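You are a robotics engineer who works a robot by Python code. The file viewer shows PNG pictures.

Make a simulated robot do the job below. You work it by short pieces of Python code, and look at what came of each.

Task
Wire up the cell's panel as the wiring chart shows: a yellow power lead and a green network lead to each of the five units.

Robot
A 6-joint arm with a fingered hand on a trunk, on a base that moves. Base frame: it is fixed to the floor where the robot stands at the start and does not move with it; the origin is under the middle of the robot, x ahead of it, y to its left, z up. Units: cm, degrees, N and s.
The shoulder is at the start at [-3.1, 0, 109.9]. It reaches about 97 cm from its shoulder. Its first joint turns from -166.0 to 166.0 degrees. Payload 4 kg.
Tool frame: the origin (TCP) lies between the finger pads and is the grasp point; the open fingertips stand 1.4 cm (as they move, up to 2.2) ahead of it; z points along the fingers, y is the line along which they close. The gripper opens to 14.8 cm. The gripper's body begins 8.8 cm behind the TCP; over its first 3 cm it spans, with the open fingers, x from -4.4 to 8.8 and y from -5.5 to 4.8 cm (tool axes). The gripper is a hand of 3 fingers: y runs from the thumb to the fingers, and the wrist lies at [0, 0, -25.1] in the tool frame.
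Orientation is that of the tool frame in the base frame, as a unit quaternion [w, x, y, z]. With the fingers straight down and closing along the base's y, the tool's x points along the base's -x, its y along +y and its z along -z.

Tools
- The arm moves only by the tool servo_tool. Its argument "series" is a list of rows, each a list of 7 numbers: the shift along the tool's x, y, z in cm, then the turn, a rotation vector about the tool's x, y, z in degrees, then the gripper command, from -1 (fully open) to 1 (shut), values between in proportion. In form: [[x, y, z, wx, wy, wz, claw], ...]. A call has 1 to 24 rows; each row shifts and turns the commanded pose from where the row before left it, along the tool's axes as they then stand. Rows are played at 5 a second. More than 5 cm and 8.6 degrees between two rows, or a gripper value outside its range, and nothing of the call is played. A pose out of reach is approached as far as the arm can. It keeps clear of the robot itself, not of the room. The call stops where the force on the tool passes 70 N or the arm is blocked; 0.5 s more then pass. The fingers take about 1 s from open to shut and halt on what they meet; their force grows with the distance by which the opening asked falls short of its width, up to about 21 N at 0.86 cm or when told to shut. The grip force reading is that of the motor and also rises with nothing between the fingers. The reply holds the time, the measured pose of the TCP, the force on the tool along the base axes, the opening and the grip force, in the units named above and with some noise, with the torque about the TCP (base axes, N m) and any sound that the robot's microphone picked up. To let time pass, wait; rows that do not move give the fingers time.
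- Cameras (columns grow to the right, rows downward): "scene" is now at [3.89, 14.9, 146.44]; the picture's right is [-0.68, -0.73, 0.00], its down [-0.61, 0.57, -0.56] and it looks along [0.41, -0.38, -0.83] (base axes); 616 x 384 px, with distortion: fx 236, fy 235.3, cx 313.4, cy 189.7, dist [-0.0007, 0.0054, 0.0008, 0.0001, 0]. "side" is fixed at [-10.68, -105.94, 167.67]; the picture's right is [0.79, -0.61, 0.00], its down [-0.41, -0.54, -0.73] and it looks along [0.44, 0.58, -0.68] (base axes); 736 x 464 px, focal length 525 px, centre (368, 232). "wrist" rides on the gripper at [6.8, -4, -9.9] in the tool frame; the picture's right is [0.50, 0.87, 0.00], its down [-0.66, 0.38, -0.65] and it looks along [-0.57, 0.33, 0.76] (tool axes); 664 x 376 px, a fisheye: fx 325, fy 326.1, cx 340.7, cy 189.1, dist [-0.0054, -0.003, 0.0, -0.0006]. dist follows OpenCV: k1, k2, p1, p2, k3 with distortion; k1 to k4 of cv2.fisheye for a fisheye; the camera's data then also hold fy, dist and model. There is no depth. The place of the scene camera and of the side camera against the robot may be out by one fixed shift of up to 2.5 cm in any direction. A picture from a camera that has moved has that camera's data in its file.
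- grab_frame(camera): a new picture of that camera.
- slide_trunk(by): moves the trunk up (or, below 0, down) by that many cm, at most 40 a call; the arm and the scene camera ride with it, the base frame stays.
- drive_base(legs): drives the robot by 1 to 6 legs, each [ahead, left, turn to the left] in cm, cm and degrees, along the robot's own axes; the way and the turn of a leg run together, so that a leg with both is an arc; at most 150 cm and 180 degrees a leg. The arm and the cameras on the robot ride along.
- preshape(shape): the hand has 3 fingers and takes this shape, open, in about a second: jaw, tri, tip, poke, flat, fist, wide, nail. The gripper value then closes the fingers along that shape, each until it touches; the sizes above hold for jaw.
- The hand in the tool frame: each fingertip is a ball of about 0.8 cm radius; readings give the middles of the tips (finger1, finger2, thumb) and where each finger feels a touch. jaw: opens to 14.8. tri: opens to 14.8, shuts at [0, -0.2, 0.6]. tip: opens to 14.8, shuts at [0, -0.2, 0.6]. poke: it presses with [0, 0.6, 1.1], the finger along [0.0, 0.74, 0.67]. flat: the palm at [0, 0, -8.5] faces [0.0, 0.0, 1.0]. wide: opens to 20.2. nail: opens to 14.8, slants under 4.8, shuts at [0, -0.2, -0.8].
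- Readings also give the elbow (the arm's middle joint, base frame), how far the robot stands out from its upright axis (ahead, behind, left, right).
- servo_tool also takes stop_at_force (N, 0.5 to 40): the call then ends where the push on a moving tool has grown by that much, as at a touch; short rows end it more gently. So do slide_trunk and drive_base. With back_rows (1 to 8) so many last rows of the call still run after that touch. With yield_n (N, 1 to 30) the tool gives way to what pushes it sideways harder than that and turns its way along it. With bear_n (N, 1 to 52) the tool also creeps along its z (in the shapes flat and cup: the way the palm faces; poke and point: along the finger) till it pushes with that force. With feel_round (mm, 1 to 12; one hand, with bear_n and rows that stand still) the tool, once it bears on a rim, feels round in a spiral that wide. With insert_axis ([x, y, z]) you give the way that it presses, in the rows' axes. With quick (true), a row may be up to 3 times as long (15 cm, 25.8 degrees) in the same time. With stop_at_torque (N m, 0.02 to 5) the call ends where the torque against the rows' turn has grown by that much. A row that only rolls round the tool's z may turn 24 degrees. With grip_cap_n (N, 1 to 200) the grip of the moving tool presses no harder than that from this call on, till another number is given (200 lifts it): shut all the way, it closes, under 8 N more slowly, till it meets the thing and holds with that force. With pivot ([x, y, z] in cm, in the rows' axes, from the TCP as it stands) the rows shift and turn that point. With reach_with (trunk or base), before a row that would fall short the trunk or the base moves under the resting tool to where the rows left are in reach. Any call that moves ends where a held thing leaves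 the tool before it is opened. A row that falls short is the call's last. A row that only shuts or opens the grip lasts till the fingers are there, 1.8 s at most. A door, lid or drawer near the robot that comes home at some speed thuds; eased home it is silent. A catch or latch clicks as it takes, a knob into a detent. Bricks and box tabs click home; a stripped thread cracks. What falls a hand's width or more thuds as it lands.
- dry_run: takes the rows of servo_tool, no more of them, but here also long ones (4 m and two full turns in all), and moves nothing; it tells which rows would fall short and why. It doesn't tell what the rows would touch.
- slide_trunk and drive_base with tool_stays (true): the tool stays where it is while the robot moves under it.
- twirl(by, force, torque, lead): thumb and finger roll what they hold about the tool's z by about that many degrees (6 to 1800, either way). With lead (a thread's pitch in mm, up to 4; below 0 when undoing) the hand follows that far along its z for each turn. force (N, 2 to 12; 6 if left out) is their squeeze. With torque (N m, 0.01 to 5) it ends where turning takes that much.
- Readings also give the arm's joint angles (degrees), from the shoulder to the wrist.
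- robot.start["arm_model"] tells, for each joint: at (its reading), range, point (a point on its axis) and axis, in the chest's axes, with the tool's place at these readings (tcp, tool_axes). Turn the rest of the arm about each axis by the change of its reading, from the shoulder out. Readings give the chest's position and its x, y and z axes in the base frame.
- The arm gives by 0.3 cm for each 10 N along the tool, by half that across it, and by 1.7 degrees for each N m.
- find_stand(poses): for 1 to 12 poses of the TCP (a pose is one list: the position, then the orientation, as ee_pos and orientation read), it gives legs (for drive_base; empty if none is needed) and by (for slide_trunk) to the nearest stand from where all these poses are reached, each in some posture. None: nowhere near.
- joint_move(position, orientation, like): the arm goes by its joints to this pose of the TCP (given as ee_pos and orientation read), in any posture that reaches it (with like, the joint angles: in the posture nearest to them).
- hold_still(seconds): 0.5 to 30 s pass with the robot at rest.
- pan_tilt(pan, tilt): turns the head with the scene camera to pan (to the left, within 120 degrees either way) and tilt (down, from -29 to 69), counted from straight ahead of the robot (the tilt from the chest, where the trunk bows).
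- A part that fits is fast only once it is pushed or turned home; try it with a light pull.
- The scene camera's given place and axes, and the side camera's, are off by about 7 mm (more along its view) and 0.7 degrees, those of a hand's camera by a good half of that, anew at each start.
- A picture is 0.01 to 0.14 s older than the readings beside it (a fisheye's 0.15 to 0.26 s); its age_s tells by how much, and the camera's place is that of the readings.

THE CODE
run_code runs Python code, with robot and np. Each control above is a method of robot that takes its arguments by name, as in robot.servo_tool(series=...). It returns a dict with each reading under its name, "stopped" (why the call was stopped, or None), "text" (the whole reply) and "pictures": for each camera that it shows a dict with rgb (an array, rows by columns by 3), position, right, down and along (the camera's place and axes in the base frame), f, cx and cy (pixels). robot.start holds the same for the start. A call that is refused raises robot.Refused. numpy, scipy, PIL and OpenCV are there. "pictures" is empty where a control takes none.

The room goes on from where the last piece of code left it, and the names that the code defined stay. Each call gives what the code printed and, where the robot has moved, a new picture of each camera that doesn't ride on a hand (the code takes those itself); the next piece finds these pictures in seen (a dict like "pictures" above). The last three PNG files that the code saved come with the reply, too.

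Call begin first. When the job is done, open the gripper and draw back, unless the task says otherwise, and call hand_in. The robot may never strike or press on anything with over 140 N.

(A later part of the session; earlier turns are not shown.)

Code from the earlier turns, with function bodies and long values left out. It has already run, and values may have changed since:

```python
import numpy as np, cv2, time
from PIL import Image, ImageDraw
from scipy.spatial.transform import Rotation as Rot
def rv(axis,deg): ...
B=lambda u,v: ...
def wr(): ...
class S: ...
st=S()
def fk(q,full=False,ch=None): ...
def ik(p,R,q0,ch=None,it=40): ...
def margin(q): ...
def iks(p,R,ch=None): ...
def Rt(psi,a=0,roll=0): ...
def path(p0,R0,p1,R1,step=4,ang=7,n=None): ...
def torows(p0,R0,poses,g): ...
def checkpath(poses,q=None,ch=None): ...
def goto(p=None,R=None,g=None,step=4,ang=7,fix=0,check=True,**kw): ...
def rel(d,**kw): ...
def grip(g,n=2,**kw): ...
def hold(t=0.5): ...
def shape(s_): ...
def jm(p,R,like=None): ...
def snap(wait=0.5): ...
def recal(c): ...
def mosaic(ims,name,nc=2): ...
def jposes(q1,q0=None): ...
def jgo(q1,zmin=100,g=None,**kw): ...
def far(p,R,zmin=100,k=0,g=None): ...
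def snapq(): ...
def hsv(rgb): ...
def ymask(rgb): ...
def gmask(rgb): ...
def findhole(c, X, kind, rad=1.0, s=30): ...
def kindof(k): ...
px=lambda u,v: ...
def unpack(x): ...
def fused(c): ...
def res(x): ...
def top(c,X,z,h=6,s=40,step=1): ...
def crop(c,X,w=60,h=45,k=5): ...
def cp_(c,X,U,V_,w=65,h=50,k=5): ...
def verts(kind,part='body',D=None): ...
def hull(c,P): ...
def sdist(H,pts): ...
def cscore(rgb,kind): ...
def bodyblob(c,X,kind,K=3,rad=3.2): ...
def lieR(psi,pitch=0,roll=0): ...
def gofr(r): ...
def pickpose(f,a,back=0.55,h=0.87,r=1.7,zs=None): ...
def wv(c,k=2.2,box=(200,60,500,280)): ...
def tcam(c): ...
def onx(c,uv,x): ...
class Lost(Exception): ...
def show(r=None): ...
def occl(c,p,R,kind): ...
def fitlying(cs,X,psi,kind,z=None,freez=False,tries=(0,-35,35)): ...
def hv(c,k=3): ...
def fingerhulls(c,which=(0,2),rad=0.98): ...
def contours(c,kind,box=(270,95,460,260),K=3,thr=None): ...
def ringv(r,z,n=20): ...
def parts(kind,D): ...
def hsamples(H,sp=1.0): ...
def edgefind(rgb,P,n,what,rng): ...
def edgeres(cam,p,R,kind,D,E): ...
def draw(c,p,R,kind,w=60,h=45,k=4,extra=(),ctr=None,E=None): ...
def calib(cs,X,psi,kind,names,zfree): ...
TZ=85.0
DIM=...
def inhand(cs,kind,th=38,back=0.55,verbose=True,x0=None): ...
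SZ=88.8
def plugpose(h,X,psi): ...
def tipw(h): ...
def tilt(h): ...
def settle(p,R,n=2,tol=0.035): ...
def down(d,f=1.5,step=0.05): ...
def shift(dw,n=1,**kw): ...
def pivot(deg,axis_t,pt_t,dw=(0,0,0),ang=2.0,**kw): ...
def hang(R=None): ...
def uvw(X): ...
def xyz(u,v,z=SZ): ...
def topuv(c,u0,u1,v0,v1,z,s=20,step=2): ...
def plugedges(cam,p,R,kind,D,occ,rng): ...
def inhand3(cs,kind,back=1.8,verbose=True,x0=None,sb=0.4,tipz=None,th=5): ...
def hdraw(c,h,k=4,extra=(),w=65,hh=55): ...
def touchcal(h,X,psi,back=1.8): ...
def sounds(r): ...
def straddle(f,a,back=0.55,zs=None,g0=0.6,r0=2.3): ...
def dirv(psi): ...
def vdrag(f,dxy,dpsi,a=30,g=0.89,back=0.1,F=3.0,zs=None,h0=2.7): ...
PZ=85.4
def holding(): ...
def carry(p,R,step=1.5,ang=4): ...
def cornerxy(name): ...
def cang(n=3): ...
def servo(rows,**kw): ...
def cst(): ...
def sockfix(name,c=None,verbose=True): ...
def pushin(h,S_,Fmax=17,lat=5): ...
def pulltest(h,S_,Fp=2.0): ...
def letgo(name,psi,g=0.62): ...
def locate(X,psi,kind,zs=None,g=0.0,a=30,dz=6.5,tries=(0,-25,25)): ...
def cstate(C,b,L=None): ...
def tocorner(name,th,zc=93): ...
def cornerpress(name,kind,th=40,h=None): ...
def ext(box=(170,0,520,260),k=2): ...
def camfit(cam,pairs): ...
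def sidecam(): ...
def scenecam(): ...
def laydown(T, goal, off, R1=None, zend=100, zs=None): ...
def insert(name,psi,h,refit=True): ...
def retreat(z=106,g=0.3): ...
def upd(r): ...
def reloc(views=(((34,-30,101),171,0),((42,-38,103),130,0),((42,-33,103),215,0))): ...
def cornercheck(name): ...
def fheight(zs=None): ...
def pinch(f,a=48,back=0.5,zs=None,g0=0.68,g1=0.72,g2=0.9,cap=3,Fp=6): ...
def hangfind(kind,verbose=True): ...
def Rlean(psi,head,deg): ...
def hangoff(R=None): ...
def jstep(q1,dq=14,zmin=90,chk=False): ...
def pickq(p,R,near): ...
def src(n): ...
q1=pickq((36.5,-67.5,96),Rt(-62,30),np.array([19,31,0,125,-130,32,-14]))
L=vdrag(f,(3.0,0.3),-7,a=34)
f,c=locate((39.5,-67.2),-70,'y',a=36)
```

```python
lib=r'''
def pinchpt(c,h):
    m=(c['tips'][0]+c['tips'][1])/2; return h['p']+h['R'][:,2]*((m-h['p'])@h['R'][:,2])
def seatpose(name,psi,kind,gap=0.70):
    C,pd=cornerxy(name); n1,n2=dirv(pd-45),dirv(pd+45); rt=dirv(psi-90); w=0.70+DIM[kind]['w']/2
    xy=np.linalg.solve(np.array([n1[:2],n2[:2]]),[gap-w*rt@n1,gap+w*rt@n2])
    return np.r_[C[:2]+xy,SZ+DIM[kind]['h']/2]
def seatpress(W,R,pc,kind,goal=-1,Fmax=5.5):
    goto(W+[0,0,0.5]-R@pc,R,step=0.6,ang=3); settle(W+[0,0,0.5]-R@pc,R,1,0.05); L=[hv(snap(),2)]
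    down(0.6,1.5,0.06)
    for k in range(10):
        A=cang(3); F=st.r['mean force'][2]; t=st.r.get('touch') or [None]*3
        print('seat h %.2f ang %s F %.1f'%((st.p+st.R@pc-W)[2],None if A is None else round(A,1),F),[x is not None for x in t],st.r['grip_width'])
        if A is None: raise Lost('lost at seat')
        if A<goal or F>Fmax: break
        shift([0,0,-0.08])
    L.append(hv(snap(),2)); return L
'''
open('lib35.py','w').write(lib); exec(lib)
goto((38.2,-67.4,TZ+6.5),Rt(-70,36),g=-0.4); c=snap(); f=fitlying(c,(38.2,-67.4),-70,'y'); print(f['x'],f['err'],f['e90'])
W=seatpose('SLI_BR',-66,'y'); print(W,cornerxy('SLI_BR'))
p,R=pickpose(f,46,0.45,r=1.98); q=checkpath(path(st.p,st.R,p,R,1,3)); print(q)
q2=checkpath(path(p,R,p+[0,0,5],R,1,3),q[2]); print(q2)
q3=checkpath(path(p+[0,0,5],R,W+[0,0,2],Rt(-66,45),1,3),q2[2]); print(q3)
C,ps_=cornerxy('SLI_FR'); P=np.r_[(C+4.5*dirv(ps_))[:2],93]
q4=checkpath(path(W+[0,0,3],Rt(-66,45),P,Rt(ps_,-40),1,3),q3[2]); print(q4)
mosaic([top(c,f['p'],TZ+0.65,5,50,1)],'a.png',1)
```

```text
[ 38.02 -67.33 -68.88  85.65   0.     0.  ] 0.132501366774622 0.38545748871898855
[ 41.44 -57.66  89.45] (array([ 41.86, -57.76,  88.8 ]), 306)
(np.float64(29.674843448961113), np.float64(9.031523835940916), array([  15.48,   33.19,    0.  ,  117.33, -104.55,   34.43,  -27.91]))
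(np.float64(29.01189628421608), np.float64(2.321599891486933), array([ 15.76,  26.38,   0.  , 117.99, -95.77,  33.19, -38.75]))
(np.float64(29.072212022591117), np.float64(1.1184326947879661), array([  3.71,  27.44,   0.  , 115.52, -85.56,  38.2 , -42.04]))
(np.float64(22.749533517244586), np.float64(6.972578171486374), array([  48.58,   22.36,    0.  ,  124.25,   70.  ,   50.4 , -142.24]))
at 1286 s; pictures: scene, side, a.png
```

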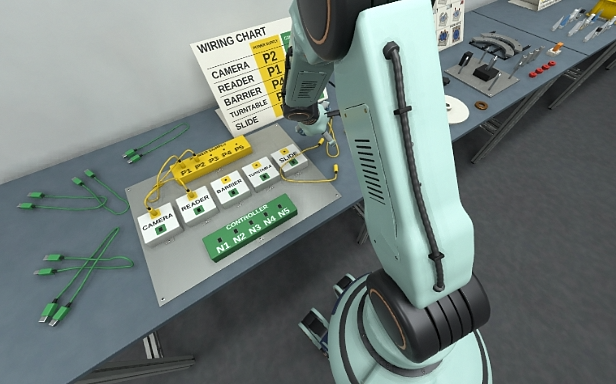

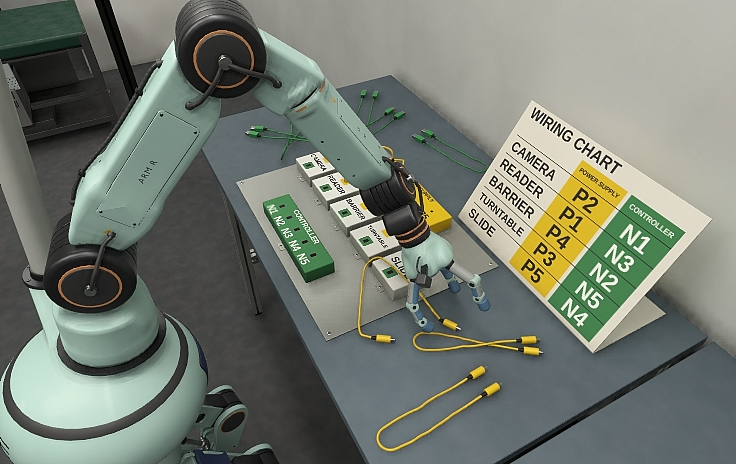

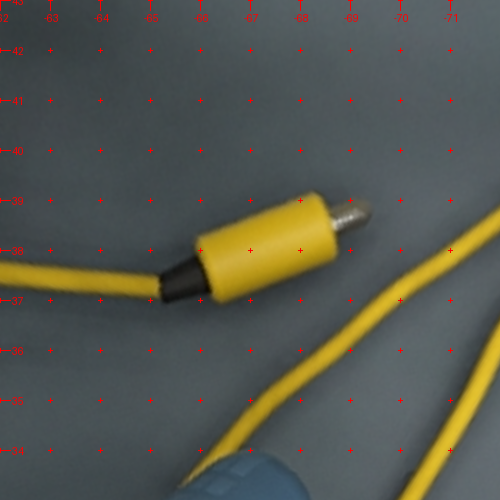

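```python
c=pinch(f,46); h=inhand(c,'y',46); L=[hdraw(c,h,2,[],85,75)]
carry(st.p+[0,0,4],st.R,0.7,3); pc=pinchpt(c,h); R=Rt(-66,45)
carry(W+[0,0,1.6]-R@pc,R,0.8,3); c=snap(); h=inhand(c,'y',46); pc=pinchpt(c,h); print(cang())
L.append(hdraw(c,h,2,[cornerxy('SLI_BR')[0]],85,75)); mosaic(L,'a.png',2); Image.fromarray(np.asarray(ext((330,200,530,380),4))).save('b.png')
```

```text
touch dz -0.01 0 [[1.26, 1.36, 1.52], None, None]
pressed 2 height 0.87 [0.73, 0.26, 4.79] [[1.65, 1.35, 1.34], [-1.34, 1.32, 1.39], None]
closed, height 0.91
p [ 37.92 -67.14  86.69] F [-0.05, -0.02, 0.7] w 1.55 gf 3.1 tips [[1.28, 0.6, 0.47], [-1.25, 0.61, 0.53], [0.02, -1.25, 0.47]] {'touch': [[0.69, 0.71, 0.54], [-0.64, 0.65, 0.63], None]} 
contact angle 13.621161924174146
p [ 37.93 -67.24  88.23] F [-0.26, -0.22, -0.04] w 1.47 gf 2.8 tips [[1.28, 0.6, 0.47], [-1.35, 0.53, 0.47], [0.02, -1.25, 0.47]] {'touch': [[0.62, 0.72, 0.55], [-0.69, 0.63, 0.56], None]} 
inhand tip [ 0.09 -0.97  2.68] ang [43.7  2.8  0. ] fing [ 0.   -0.42 -0.42] n [67, 19, 9] err 0.23
inhand tip [-0.01 -0.06  3.22] ang [22.9  0.5  0. ] fing [ 0.   -0.49 -0.53] n [68, 53, 14] err 0.31
12.01687729272602
at 1318 s; pictures: scene, side, a.png, b.png
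```

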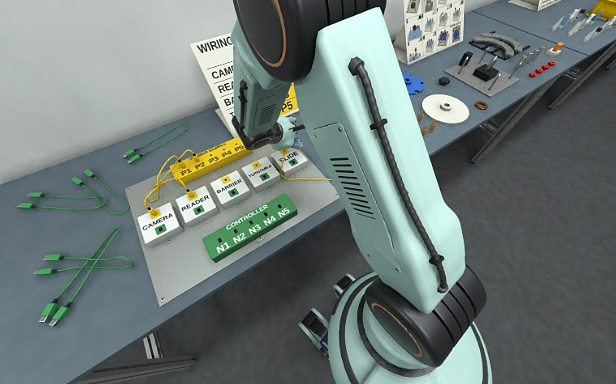

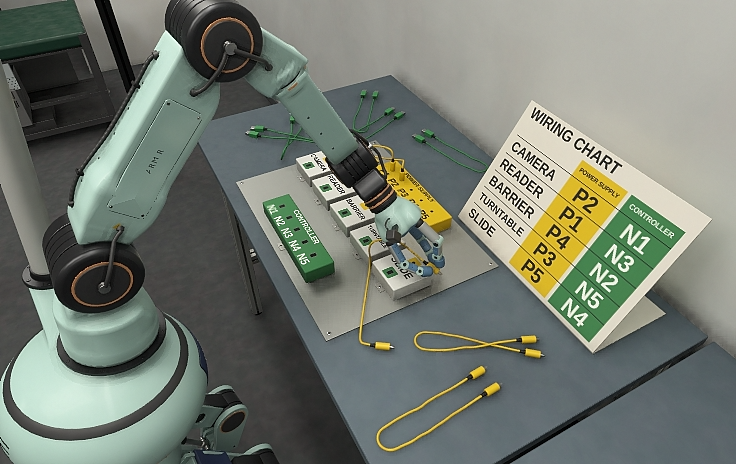

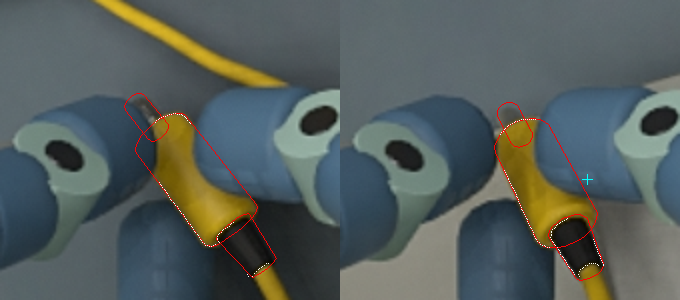

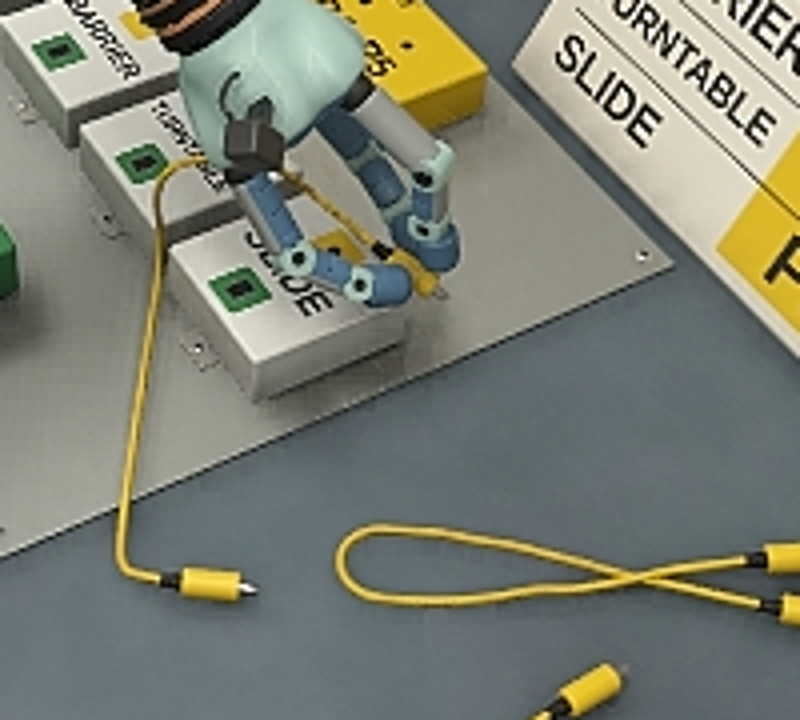

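```python
L=seatpress(W,R,pc,'y'); c=snap(); show(); h=inhand(c,'y',45); L.append(hdraw(c,h,2,[cornerxy('SLI_BR')[0]],85,75)); mosaic(L,'a.png',3); Image.fromarray(np.asarray(ext((380,230,480,320),8))).save('b.png')
```

```text
seat h -0.08 ang 7.4 F 0.1 [True, True, False] 1.46
seat h -0.14 ang 8.7 F 1.0 [True, True, False] 1.46
seat h -0.13 ang 12.8 F 1.6 [True, True, False] 1.46
seat h -0.21 ang 5.7 F 2.3 [True, True, False] 1.46
seat h -0.33 ang 7.7 F 2.6 [True, True, False] 1.46
seat h -0.49 ang 6.7 F 2.3 [True, True, False] 1.46
seat h -0.47 ang 1.6 F 2.1 [True, True, False] 1.46
seat h -0.66 ang -3.6 F 1.2 [True, True, False] 1.46
p [ 41.38 -58.01  89.98] F [-0.04, -1.13, 1.86] w 1.46 gf 3.3 tips [[1.3, 0.48, 0.52], [-1.21, 0.5, 0.54], [0.02, -1.25, 0.47]] {'touch': [[0.66, 0.57, 0.35], [-0.53, 0.46, 0.53], None]} 
inhand tip [ 0.35 -0.2   3.21] ang [15.6  6.6  0. ] fing [ 0.   -0.05 -0.54] n [29, 70, 2] err 0.28
at 1345 s; pictures: scene, side, a.png, b.png
```

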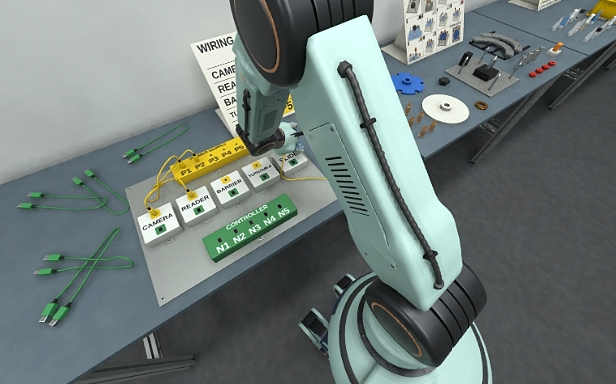

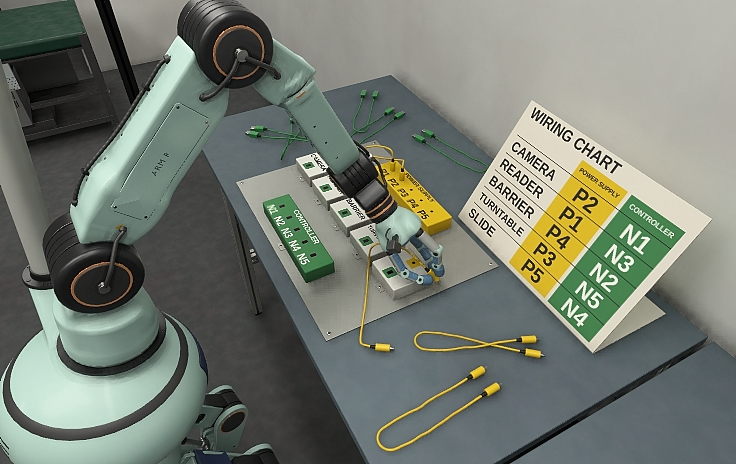

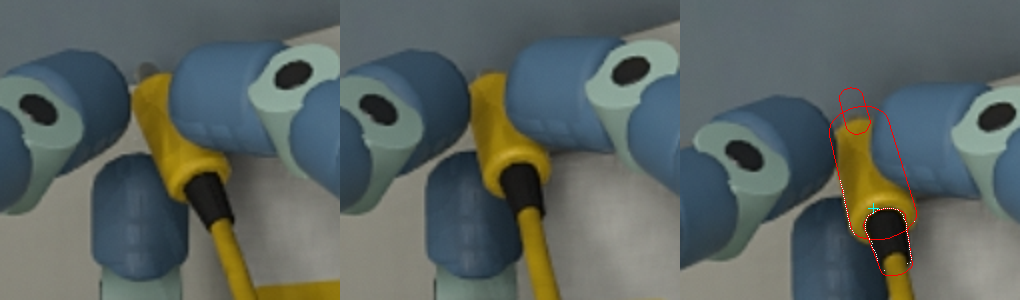

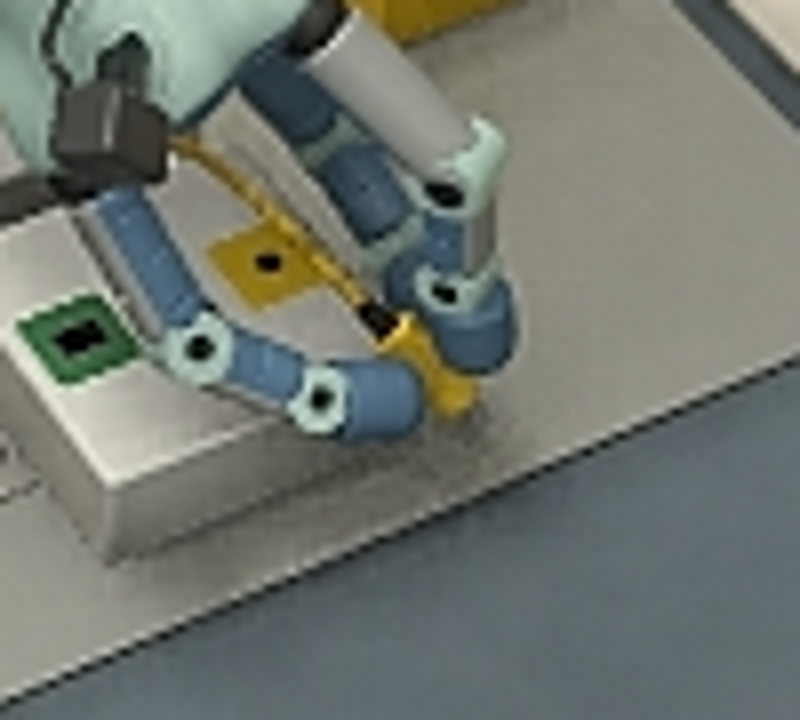

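```python
lib=r'''
def apex(C): return st.R.T@(C-st.p)
def astate(C,L=None):
    c=snap(); t=st.r.get('touch') or [None]*3; F=st.R.T@np.array(st.r['mean force'])
    print('apex',apex(C),'Ftool',F,[x is not None for x in t],st.r['grip_width'],'tips',np.round(c['tips'][0],2),np.round(c['tips'][2],2))
    if L is not None: L.append(hv(c,2))
    return c,F
def aboutapex(C,R1,a1,ang=2.5,**kw):
    a0=apex(C); R0=st.R.copy(); w=Rot.from_matrix(R0.T@R1).as_rotvec(); a1=np.array(a1,float)
    n=max(1,int(np.ceil(max(np.degrees(np.linalg.norm(w))/ang,np.linalg.norm(a1-a0)/0.1)))); ps=[]
    for k in range(1,n+1):
        R=R0@Rot.from_rotvec(w*k/n).as_matrix(); ps.append((C-R@(a0+(a1-a0)*k/n),R))
    m,j,q=checkpath(ps)
    if m<0 or j>35: raise Exception('aboutapex infeasible')
    return servo(torows(st.p,st.R,ps,st.g),**kw)
'''
open('lib36.py','w').write(lib); exec(lib)
C=cornerxy('SLI_BR')[0]; L=[]; astate(C,L)
aboutapex(C,Rt(-58,35),(-0.25,0.95,0.7)); astate(C,L)
aboutapex(C,Rt(-54,25),(0,0.95,0.55)); c,F=astate(C,L); h=inhand(c,'y',12); L.append(hdraw(c,h,2,[C],85,75))
mosaic(L,'a.png',4); Image.fromarray(np.asarray(ext((380,230,480,320),8))).save('b.png')
```

```text
apex [-0.53  0.85  0.81] Ftool [ 0.64 -1.68 -0.17] [True, True, False] 1.46 tips [1.3  0.48 0.52] [ 0.02 -1.25  0.47]
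apex [-0.23  0.94  0.74] Ftool [ 0.62 -0.75 -0.47] [True, True, False] 1.46 tips [1.3  0.48 0.52] [ 0.02 -1.25  0.47]
apex [0.03 0.98 0.58] Ftool [-0.45 -0.13 -0.44] [True, True, True] 1.5 tips [1.23 0.61 0.42] [ 0.02 -1.25  0.47]
inhand tip [-0.18 -0.67  3.02] ang [22.2 -3.4 -0. ] fing [ 0.01  0.21 -0.61] n [57, 44, 0] err 0.29
at 1352 s; pictures: scene, side, a.png, b.png
```

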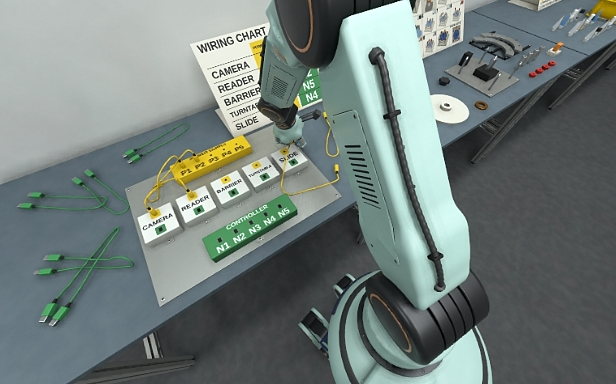

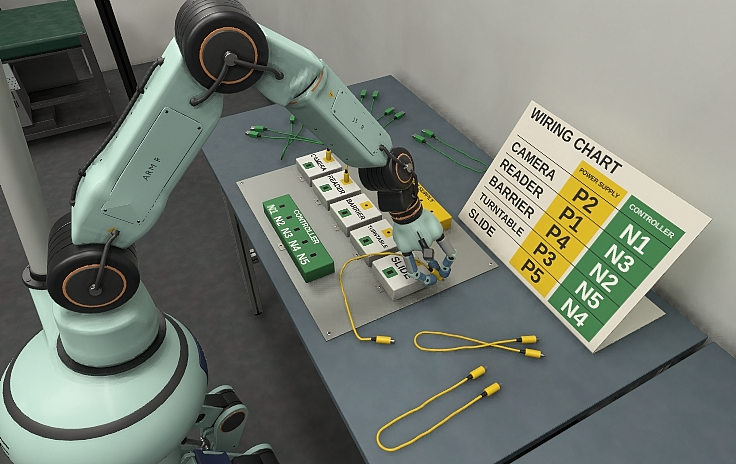

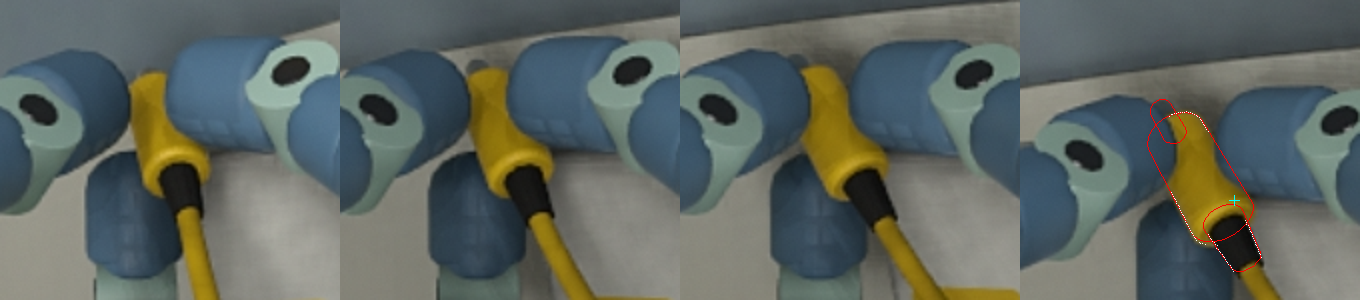

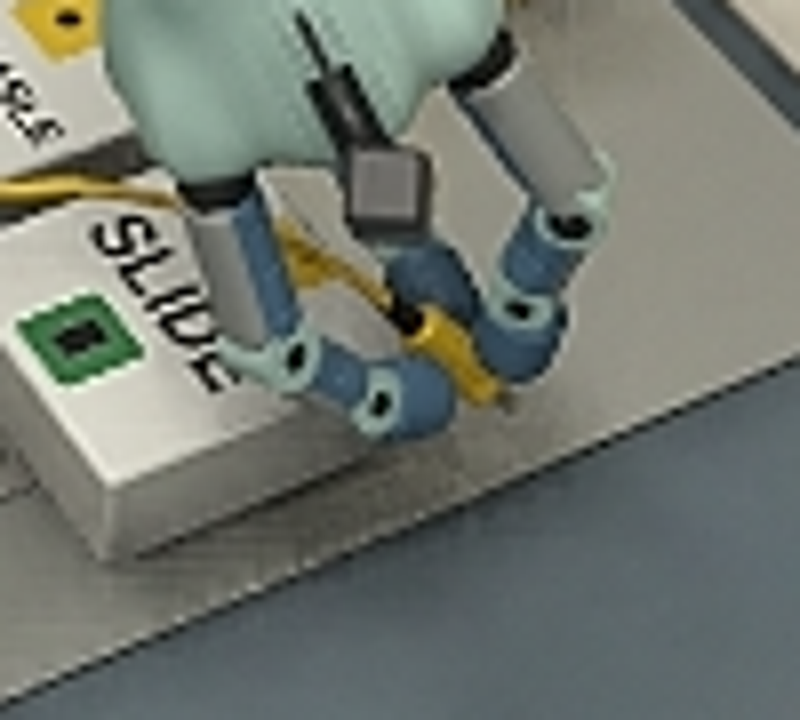

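```python
L=[]
aboutapex(C,Rt(-54,20),(0,0.95,0.3)); astate(C)
for y in (0.82,0.7,0.6,0.5):
    aboutapex(C,Rt(-54,20),(0,y,0.3)); c,F=astate(C,L)
    if F[1]<-5: break
h=inhand(c,'y',8); L.append(hdraw(c,h,2,[C],85,75))
mosaic(L,'a.png',3); Image.fromarray(np.asarray(ext((380,230,480,320),8))).save('b.png')
```

```text
apex [0.02 0.87 0.22] Ftool [-0.06 -0.51 -0.19] [True, True, True] 1.58 tips [1.26 0.59 0.59] [ 0.02 -1.25  0.47]
apex [0.02 0.9  0.35] Ftool [-0.05 -0.14 -0.25] [True, True, True] 1.52 tips [1.26 0.59 0.59] [ 0.02 -1.25  0.47]
apex [-0.    0.71  0.38] Ftool [-0.44 -1.84  0.11] [True, True, True] 1.5 tips [1.15 0.46 0.47] [-0.05 -1.47  0.48]
apex [-0.07  0.56  0.24] Ftool [-0.16 -2.05 -0.63] [True, True, True] 1.42 tips [1.15 0.46 0.47] [-0.05 -1.47  0.48]
apex [0.02 0.47 0.23] Ftool [ 0.03 -2.85  0.62] [True, True, True] 1.46 tips [1.32 0.47 0.47] [ 0.   -1.34  0.5 ]
inhand tip [-0.12 -0.56  2.86] ang [14.8 -5.7 -0. ] fing [ 0.    0.42 -0.37] n [23, 9, 0] err 0.12
at 1359 s; pictures: scene, side, a.png, b.png
```

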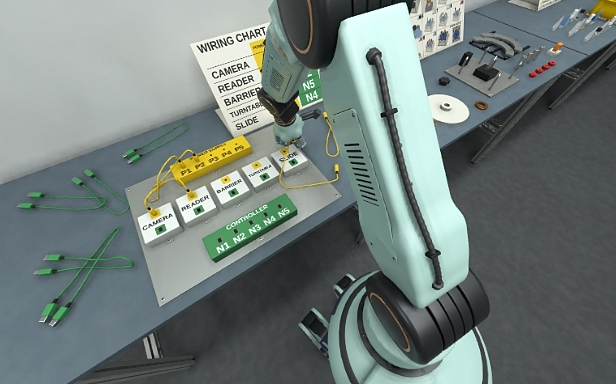

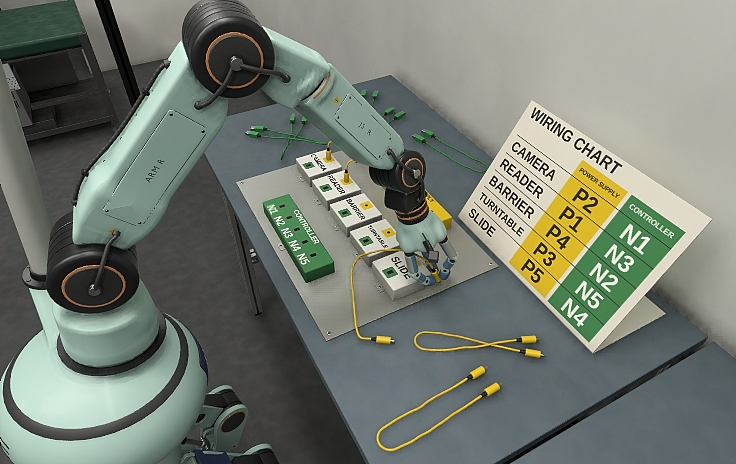

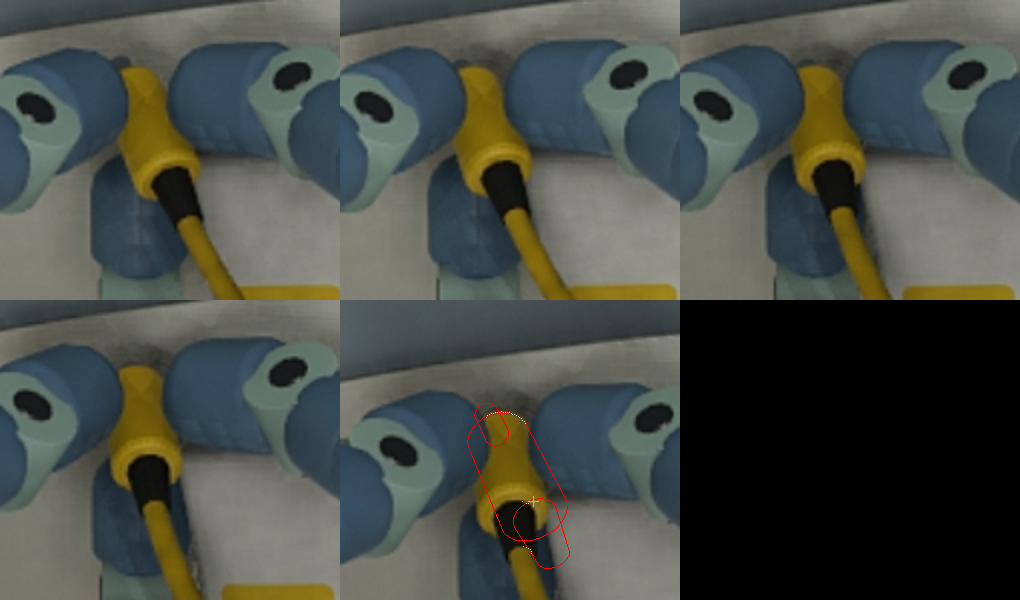

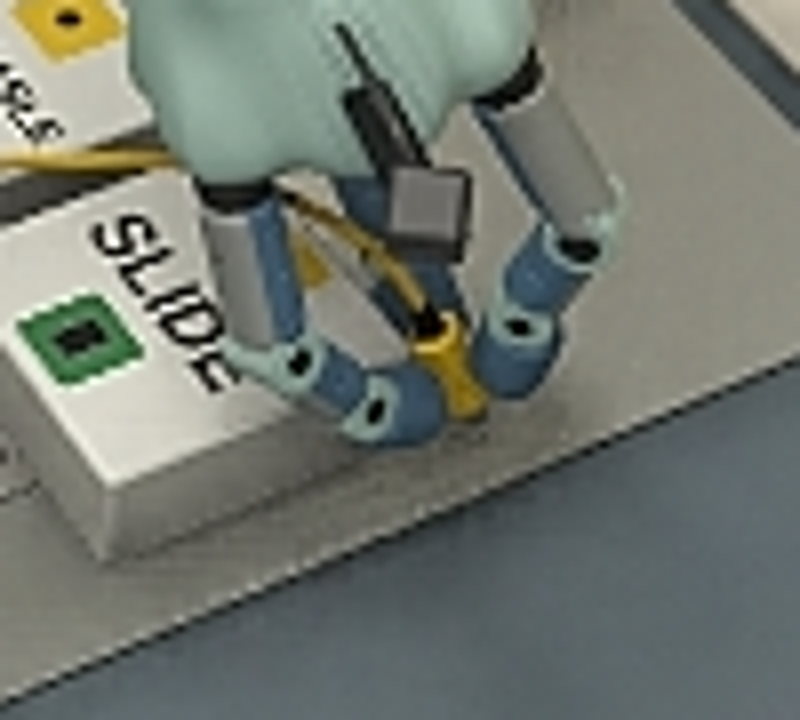

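```python
lib=r'''
def cornerfinish(name,kind,L=None):
    C,psi=cornerxy(name); b=dirv(psi); L=[] if L is None else L
    try:
        c,o,sd,Fb=cstate(C,b,L)
        mt=(c['tips'][0]+c['tips'][1])/2; dz=(st.p+st.R@mt)[2]-PZ-(DIM[kind]['L']/2+DIM[kind]['pl']+0.25)
        shift(b*0.1)
        if dz>0: shift([0,0,-dz-0.06],max(4,int(dz/0.12)),stop_at_force=6); cstate(C,b,L)
        grip(1.0,2,grip_cap_n=8); hold(); grip(1.0,2,grip_cap_n=21); hold()
        shift(b*1.0+[0,0,0.4],3); shift([0,0,5.5],4); c=snap(); show(); h=inhand3(c,kind,back=0.3,th=0)
        L.append(hdraw(c,h,2,[],85,75))
    finally: mosaic(L,'a.png',3)
    return h
'''
open('lib37.py','w').write(lib); exec(lib)
L=[]; aboutapex(C,Rt(-54,0),(0,0.55,0.3)); c,F=astate(C,L)
h=cornerfinish('SLI_BR','y',L); Image.fromarray(np.asarray(ext((330,180,530,380),4))).save('b.png')
```

```text
apex [0.05 0.55 0.44] Ftool [-0.01 -1.24 -0.23] [True, True, True] 1.35 tips [1.19 0.61 0.46] [ 0.   -1.34  0.5 ]
out 0.01 side 0.06 z 3.35 Fb 1.5 Fz 0.7 [True, True, True] 1.35
out 0.20 side 0.09 z 2.33 Fb 0.9 Fz 0.0 [True, True, True] 1.21
p [ 42.81 -59.05  94.14] F [-0.32, 0.15, 0.28] w 1.22 gf 21.2 tips [[1.08, 0.57, 0.48], [-0.95, 0.39, 0.41], [-0.05, -0.99, 0.43]] {'touch': [[0.63, 0.26, 0.43], [-0.54, 0.17, 0.36], [0.0, -0.55, 0.52]]} 
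inhand3 tip [-0.18  0.07  2.98] ang [ 2.5 -1.4  0. ] fing [ 0.14 -0.19 -0.3 ] n [35, 72, 17] err 0.54
at 1369 s; pictures: scene, side, a.png, b.png
```

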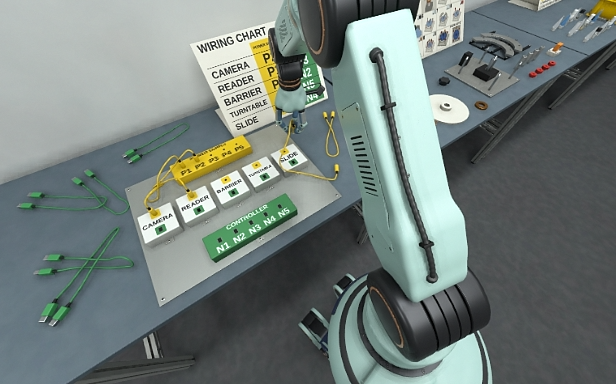

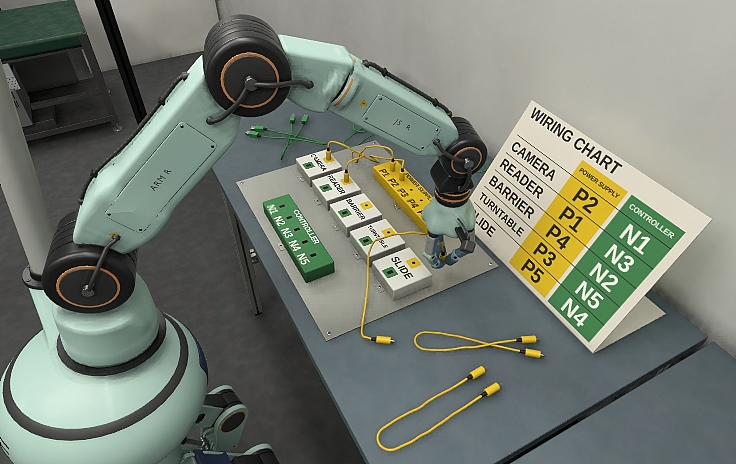

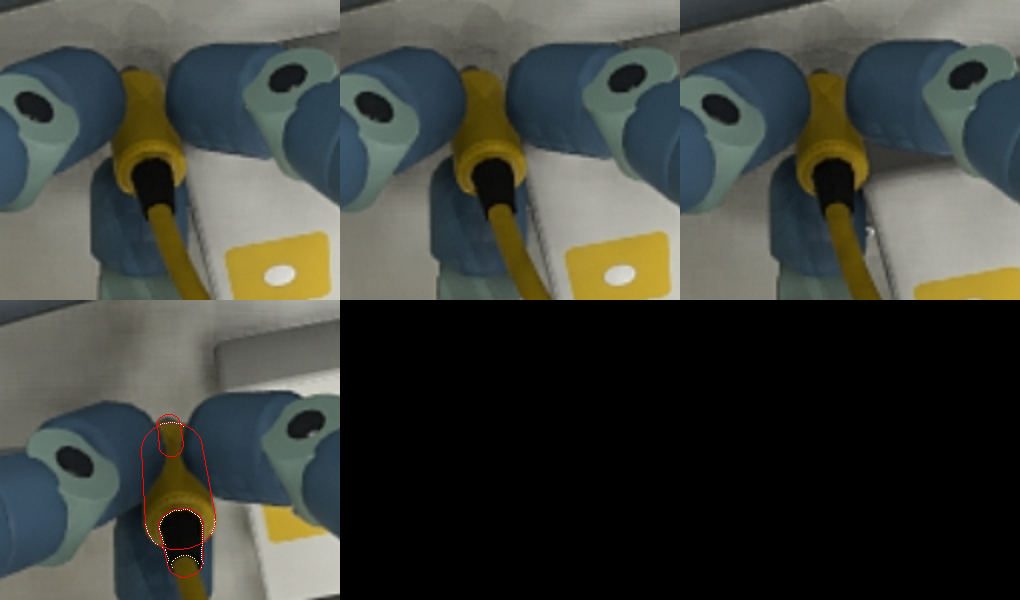

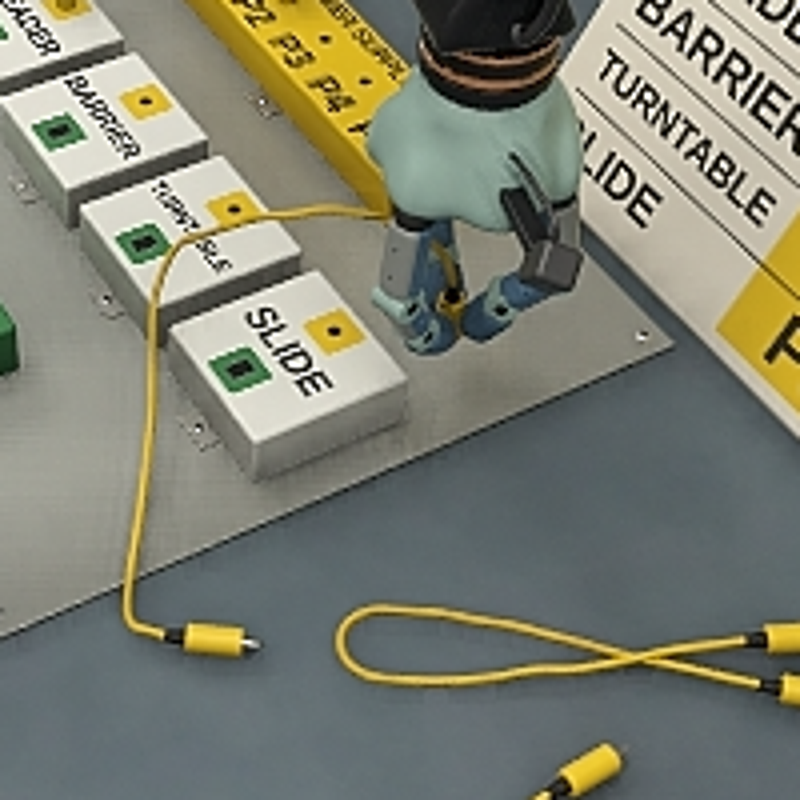

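```python
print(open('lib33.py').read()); print(st.q)
carry((36,-62,104),Rt(-75,0),1.5,4); carry((30,-62,116),Rt(-110,0),1.5,4); print(st.q)
carry((29,-62,128),Rt(-150,0),1.0,4); hold(3); print(st.q); show()
Image.fromarray(np.asarray(ext((250,0,600,420),2))).save('b.png')
```

```text
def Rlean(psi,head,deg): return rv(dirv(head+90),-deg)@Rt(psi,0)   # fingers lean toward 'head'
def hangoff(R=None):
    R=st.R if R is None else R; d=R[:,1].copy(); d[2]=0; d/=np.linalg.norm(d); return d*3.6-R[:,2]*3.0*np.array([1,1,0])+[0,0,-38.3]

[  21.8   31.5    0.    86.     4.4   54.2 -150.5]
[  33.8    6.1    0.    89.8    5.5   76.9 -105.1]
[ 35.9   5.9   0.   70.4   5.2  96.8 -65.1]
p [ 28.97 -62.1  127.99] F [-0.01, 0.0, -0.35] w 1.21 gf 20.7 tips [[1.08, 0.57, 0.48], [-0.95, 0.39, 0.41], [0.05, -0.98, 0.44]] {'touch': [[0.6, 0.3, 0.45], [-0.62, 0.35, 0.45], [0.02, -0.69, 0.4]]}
at 1381 s; pictures: scene, side, b.png
```

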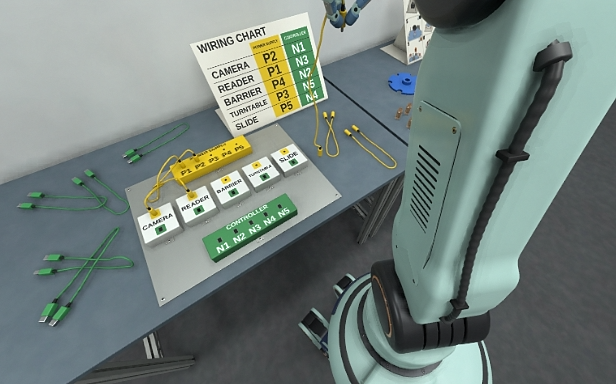

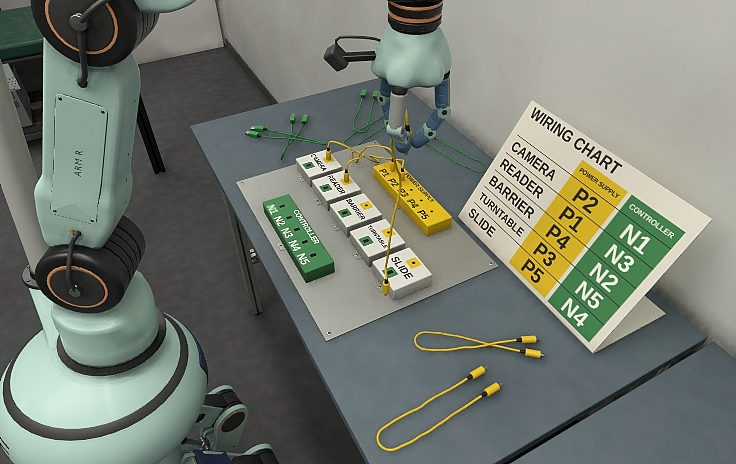

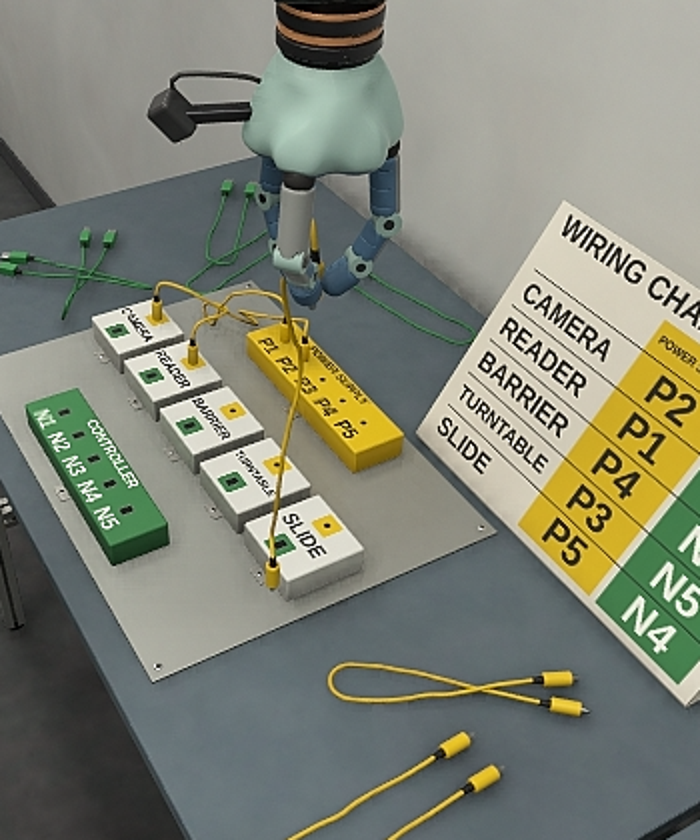

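```python
c=snap(); h=inhand3(c,'y',back=0.3,th=0,x0=h['x'])
offs=[hangfind('y') for _ in range(1)]
for k in range(3): hold(0.5); offs.append(hangfind('y'))
print(hangoff())
Image.fromarray(c['rgb']).resize((1328,752)).save('a.png'); Image.fromarray(np.asarray(ext((360,60,470,200),6))).save('b.png')
```

```text
inhand3 tip [-0.15  0.04  2.93] ang [ 3.4 -1.6  0. ] fing [ 0.14 -0.19 -0.24] n [28, 73, 17] err 0.62
hang [  0.83   3.68 -36.98] [0.04 0.04]
hang [  0.82   3.69 -36.96] [0.04 0.04]
hang [  0.82   3.7  -36.98] [0.03 0.03]
hang [  0.82   3.69 -36.96] [0.05 0.05]
[  3.13   1.79 -38.3 ]
at 1383 s; pictures: scene, side, a.png, b.png
```

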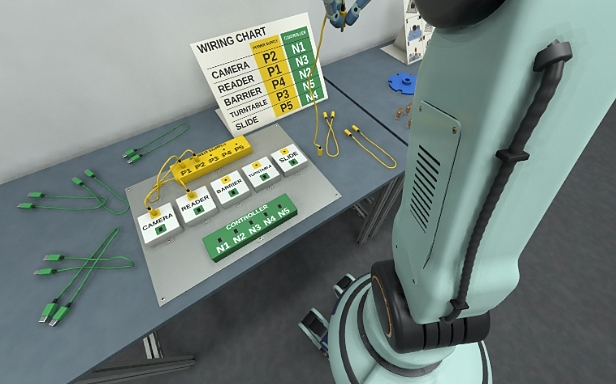

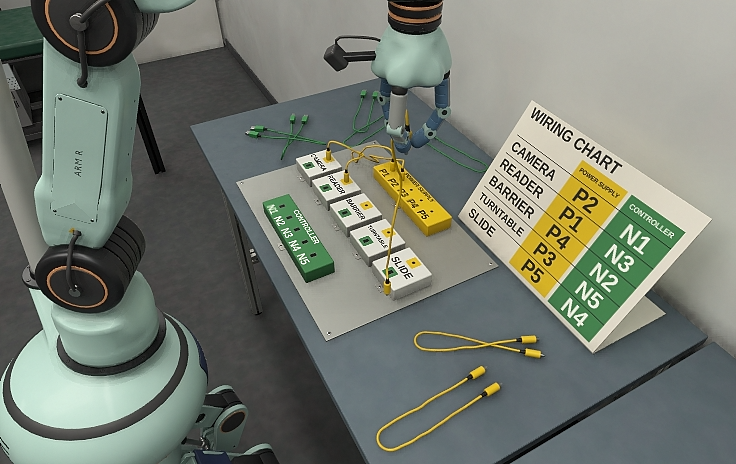

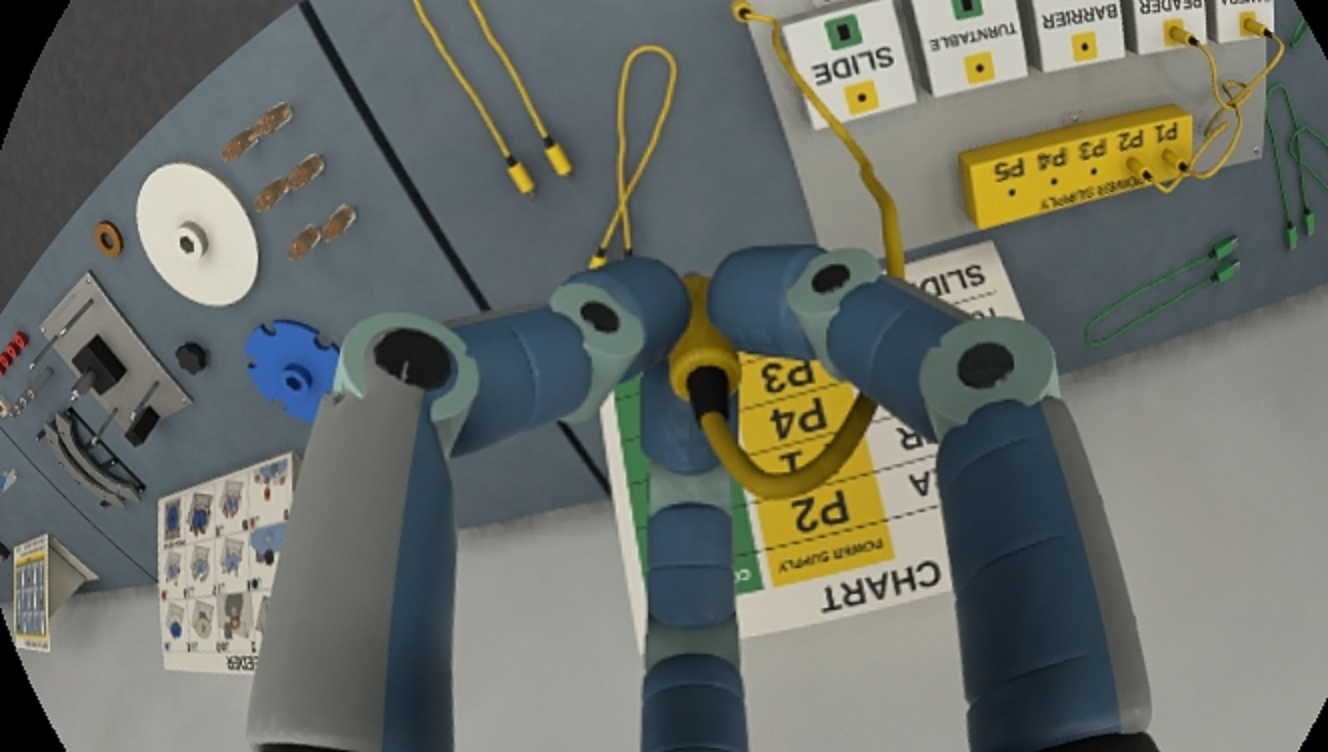

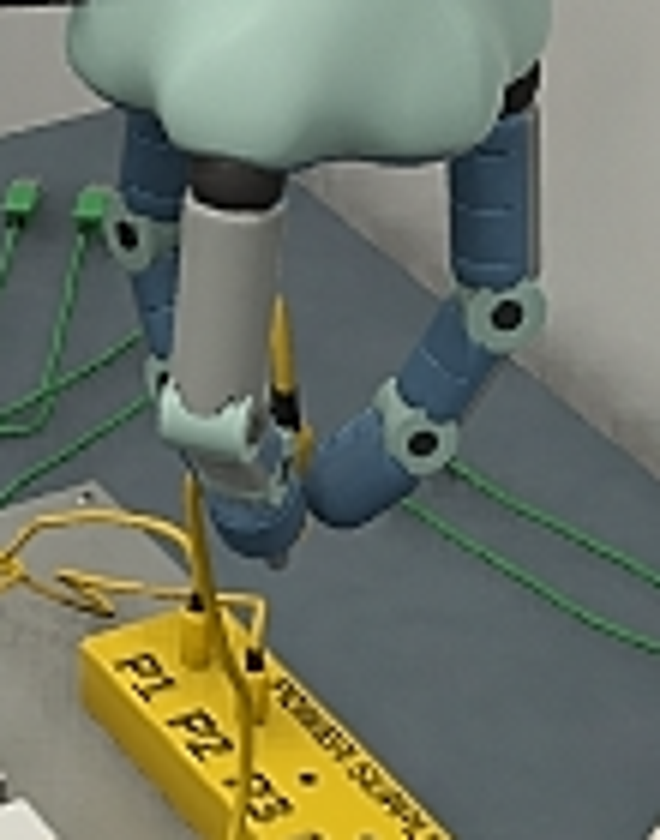

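```python
carry((30,-62,127),Rt(-210,0),1.0,4); carry((33,-63,126),Rt(-270,0),1.0,4); print(st.q)
carry((41,-66,125),Rlean(90,-30,12),0.8,3); hold(3); print(st.q); off=hangfind('y'); print(st.p+off); show()
Image.fromarray(np.asarray(ext((300,0,650,420),2))).save('b.png')
```

```text
[33.7 12.1  0.  64.8  5.2 96.  56.9]
[31.5 17.2  0.  59.3  5.  83.9 59.1]
hang [ -1.29  -3.08 -36.86] [0.47 0.47]
[ 39.68 -68.96  88.21]
p [ 40.96 -65.88 125.07] F [-0.01, 0.04, -0.33] w 1.22 gf 21.0 tips [[1.08, 0.57, 0.48], [-1.0, 0.47, 0.42], [0.05, -0.98, 0.44]] {'touch': [[0.62, 0.37, 0.47], [-0.6, 0.26, 0.4], [0.0, -0.54, 0.39]]}
at 1396 s; pictures: scene, side, b.png
```

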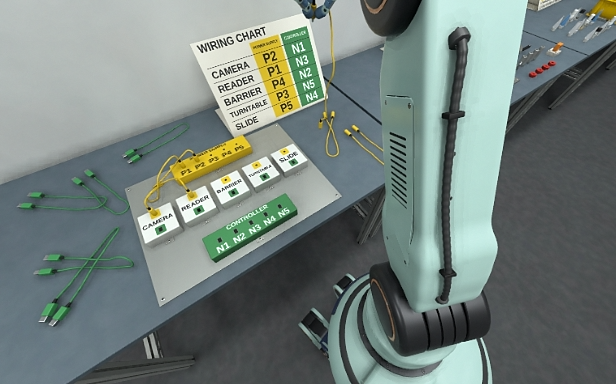

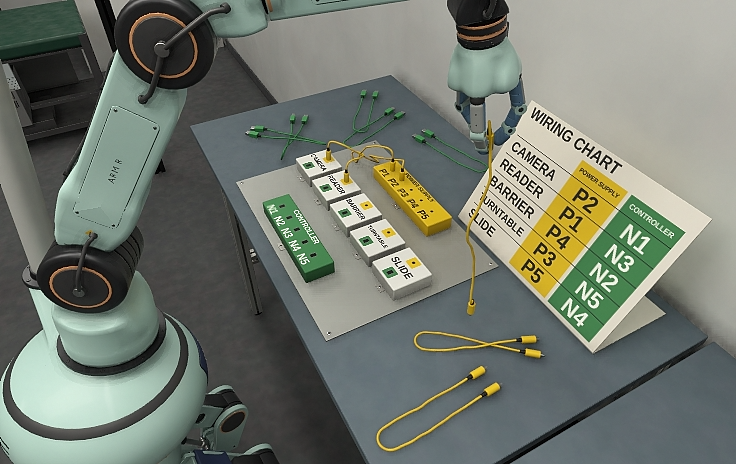

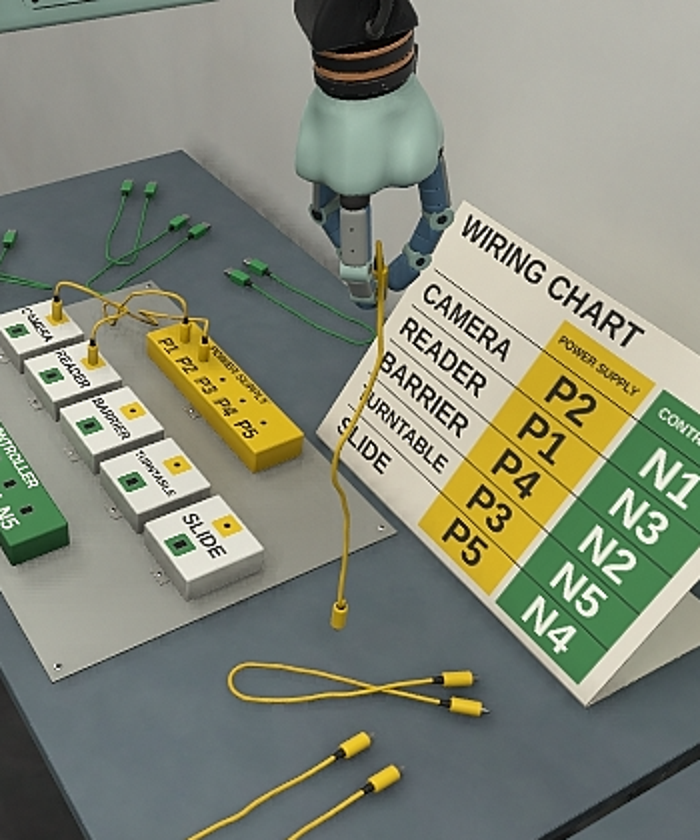

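```python
laydown((44.5,-71.5),(51,-43),off,Rt(90,0),zend=99); c=snap(); show(); h=inhand3(c,'y',back=0.3,th=0,x0=h['x'])
mosaic([hdraw(c,h,3,[],85,75)],'a.png',1); Image.fromarray(np.asarray(ext((300,120,600,380),3))).save('b.png')
```

```text
p [ 51.02 -43.    98.97] F [0.34, 0.28, -0.1] w 1.22 gf 20.7 tips [[1.08, 0.57, 0.48], [-1.0, 0.47, 0.42], [0.05, -0.98, 0.44]] {'touch': [[0.62, 0.28, 0.46], [-0.61, 0.32, 0.33], [-0.06, -0.44, 0.48]]} 
inhand3 tip [-0.06 -0.05  2.89] ang [ 5.1 -0.6  0. ] fing [ 0.08 -0.14 -0.2 ] n [33, 71, 15] err 0.55
at 1411 s; pictures: scene, side, a.png, b.png
```

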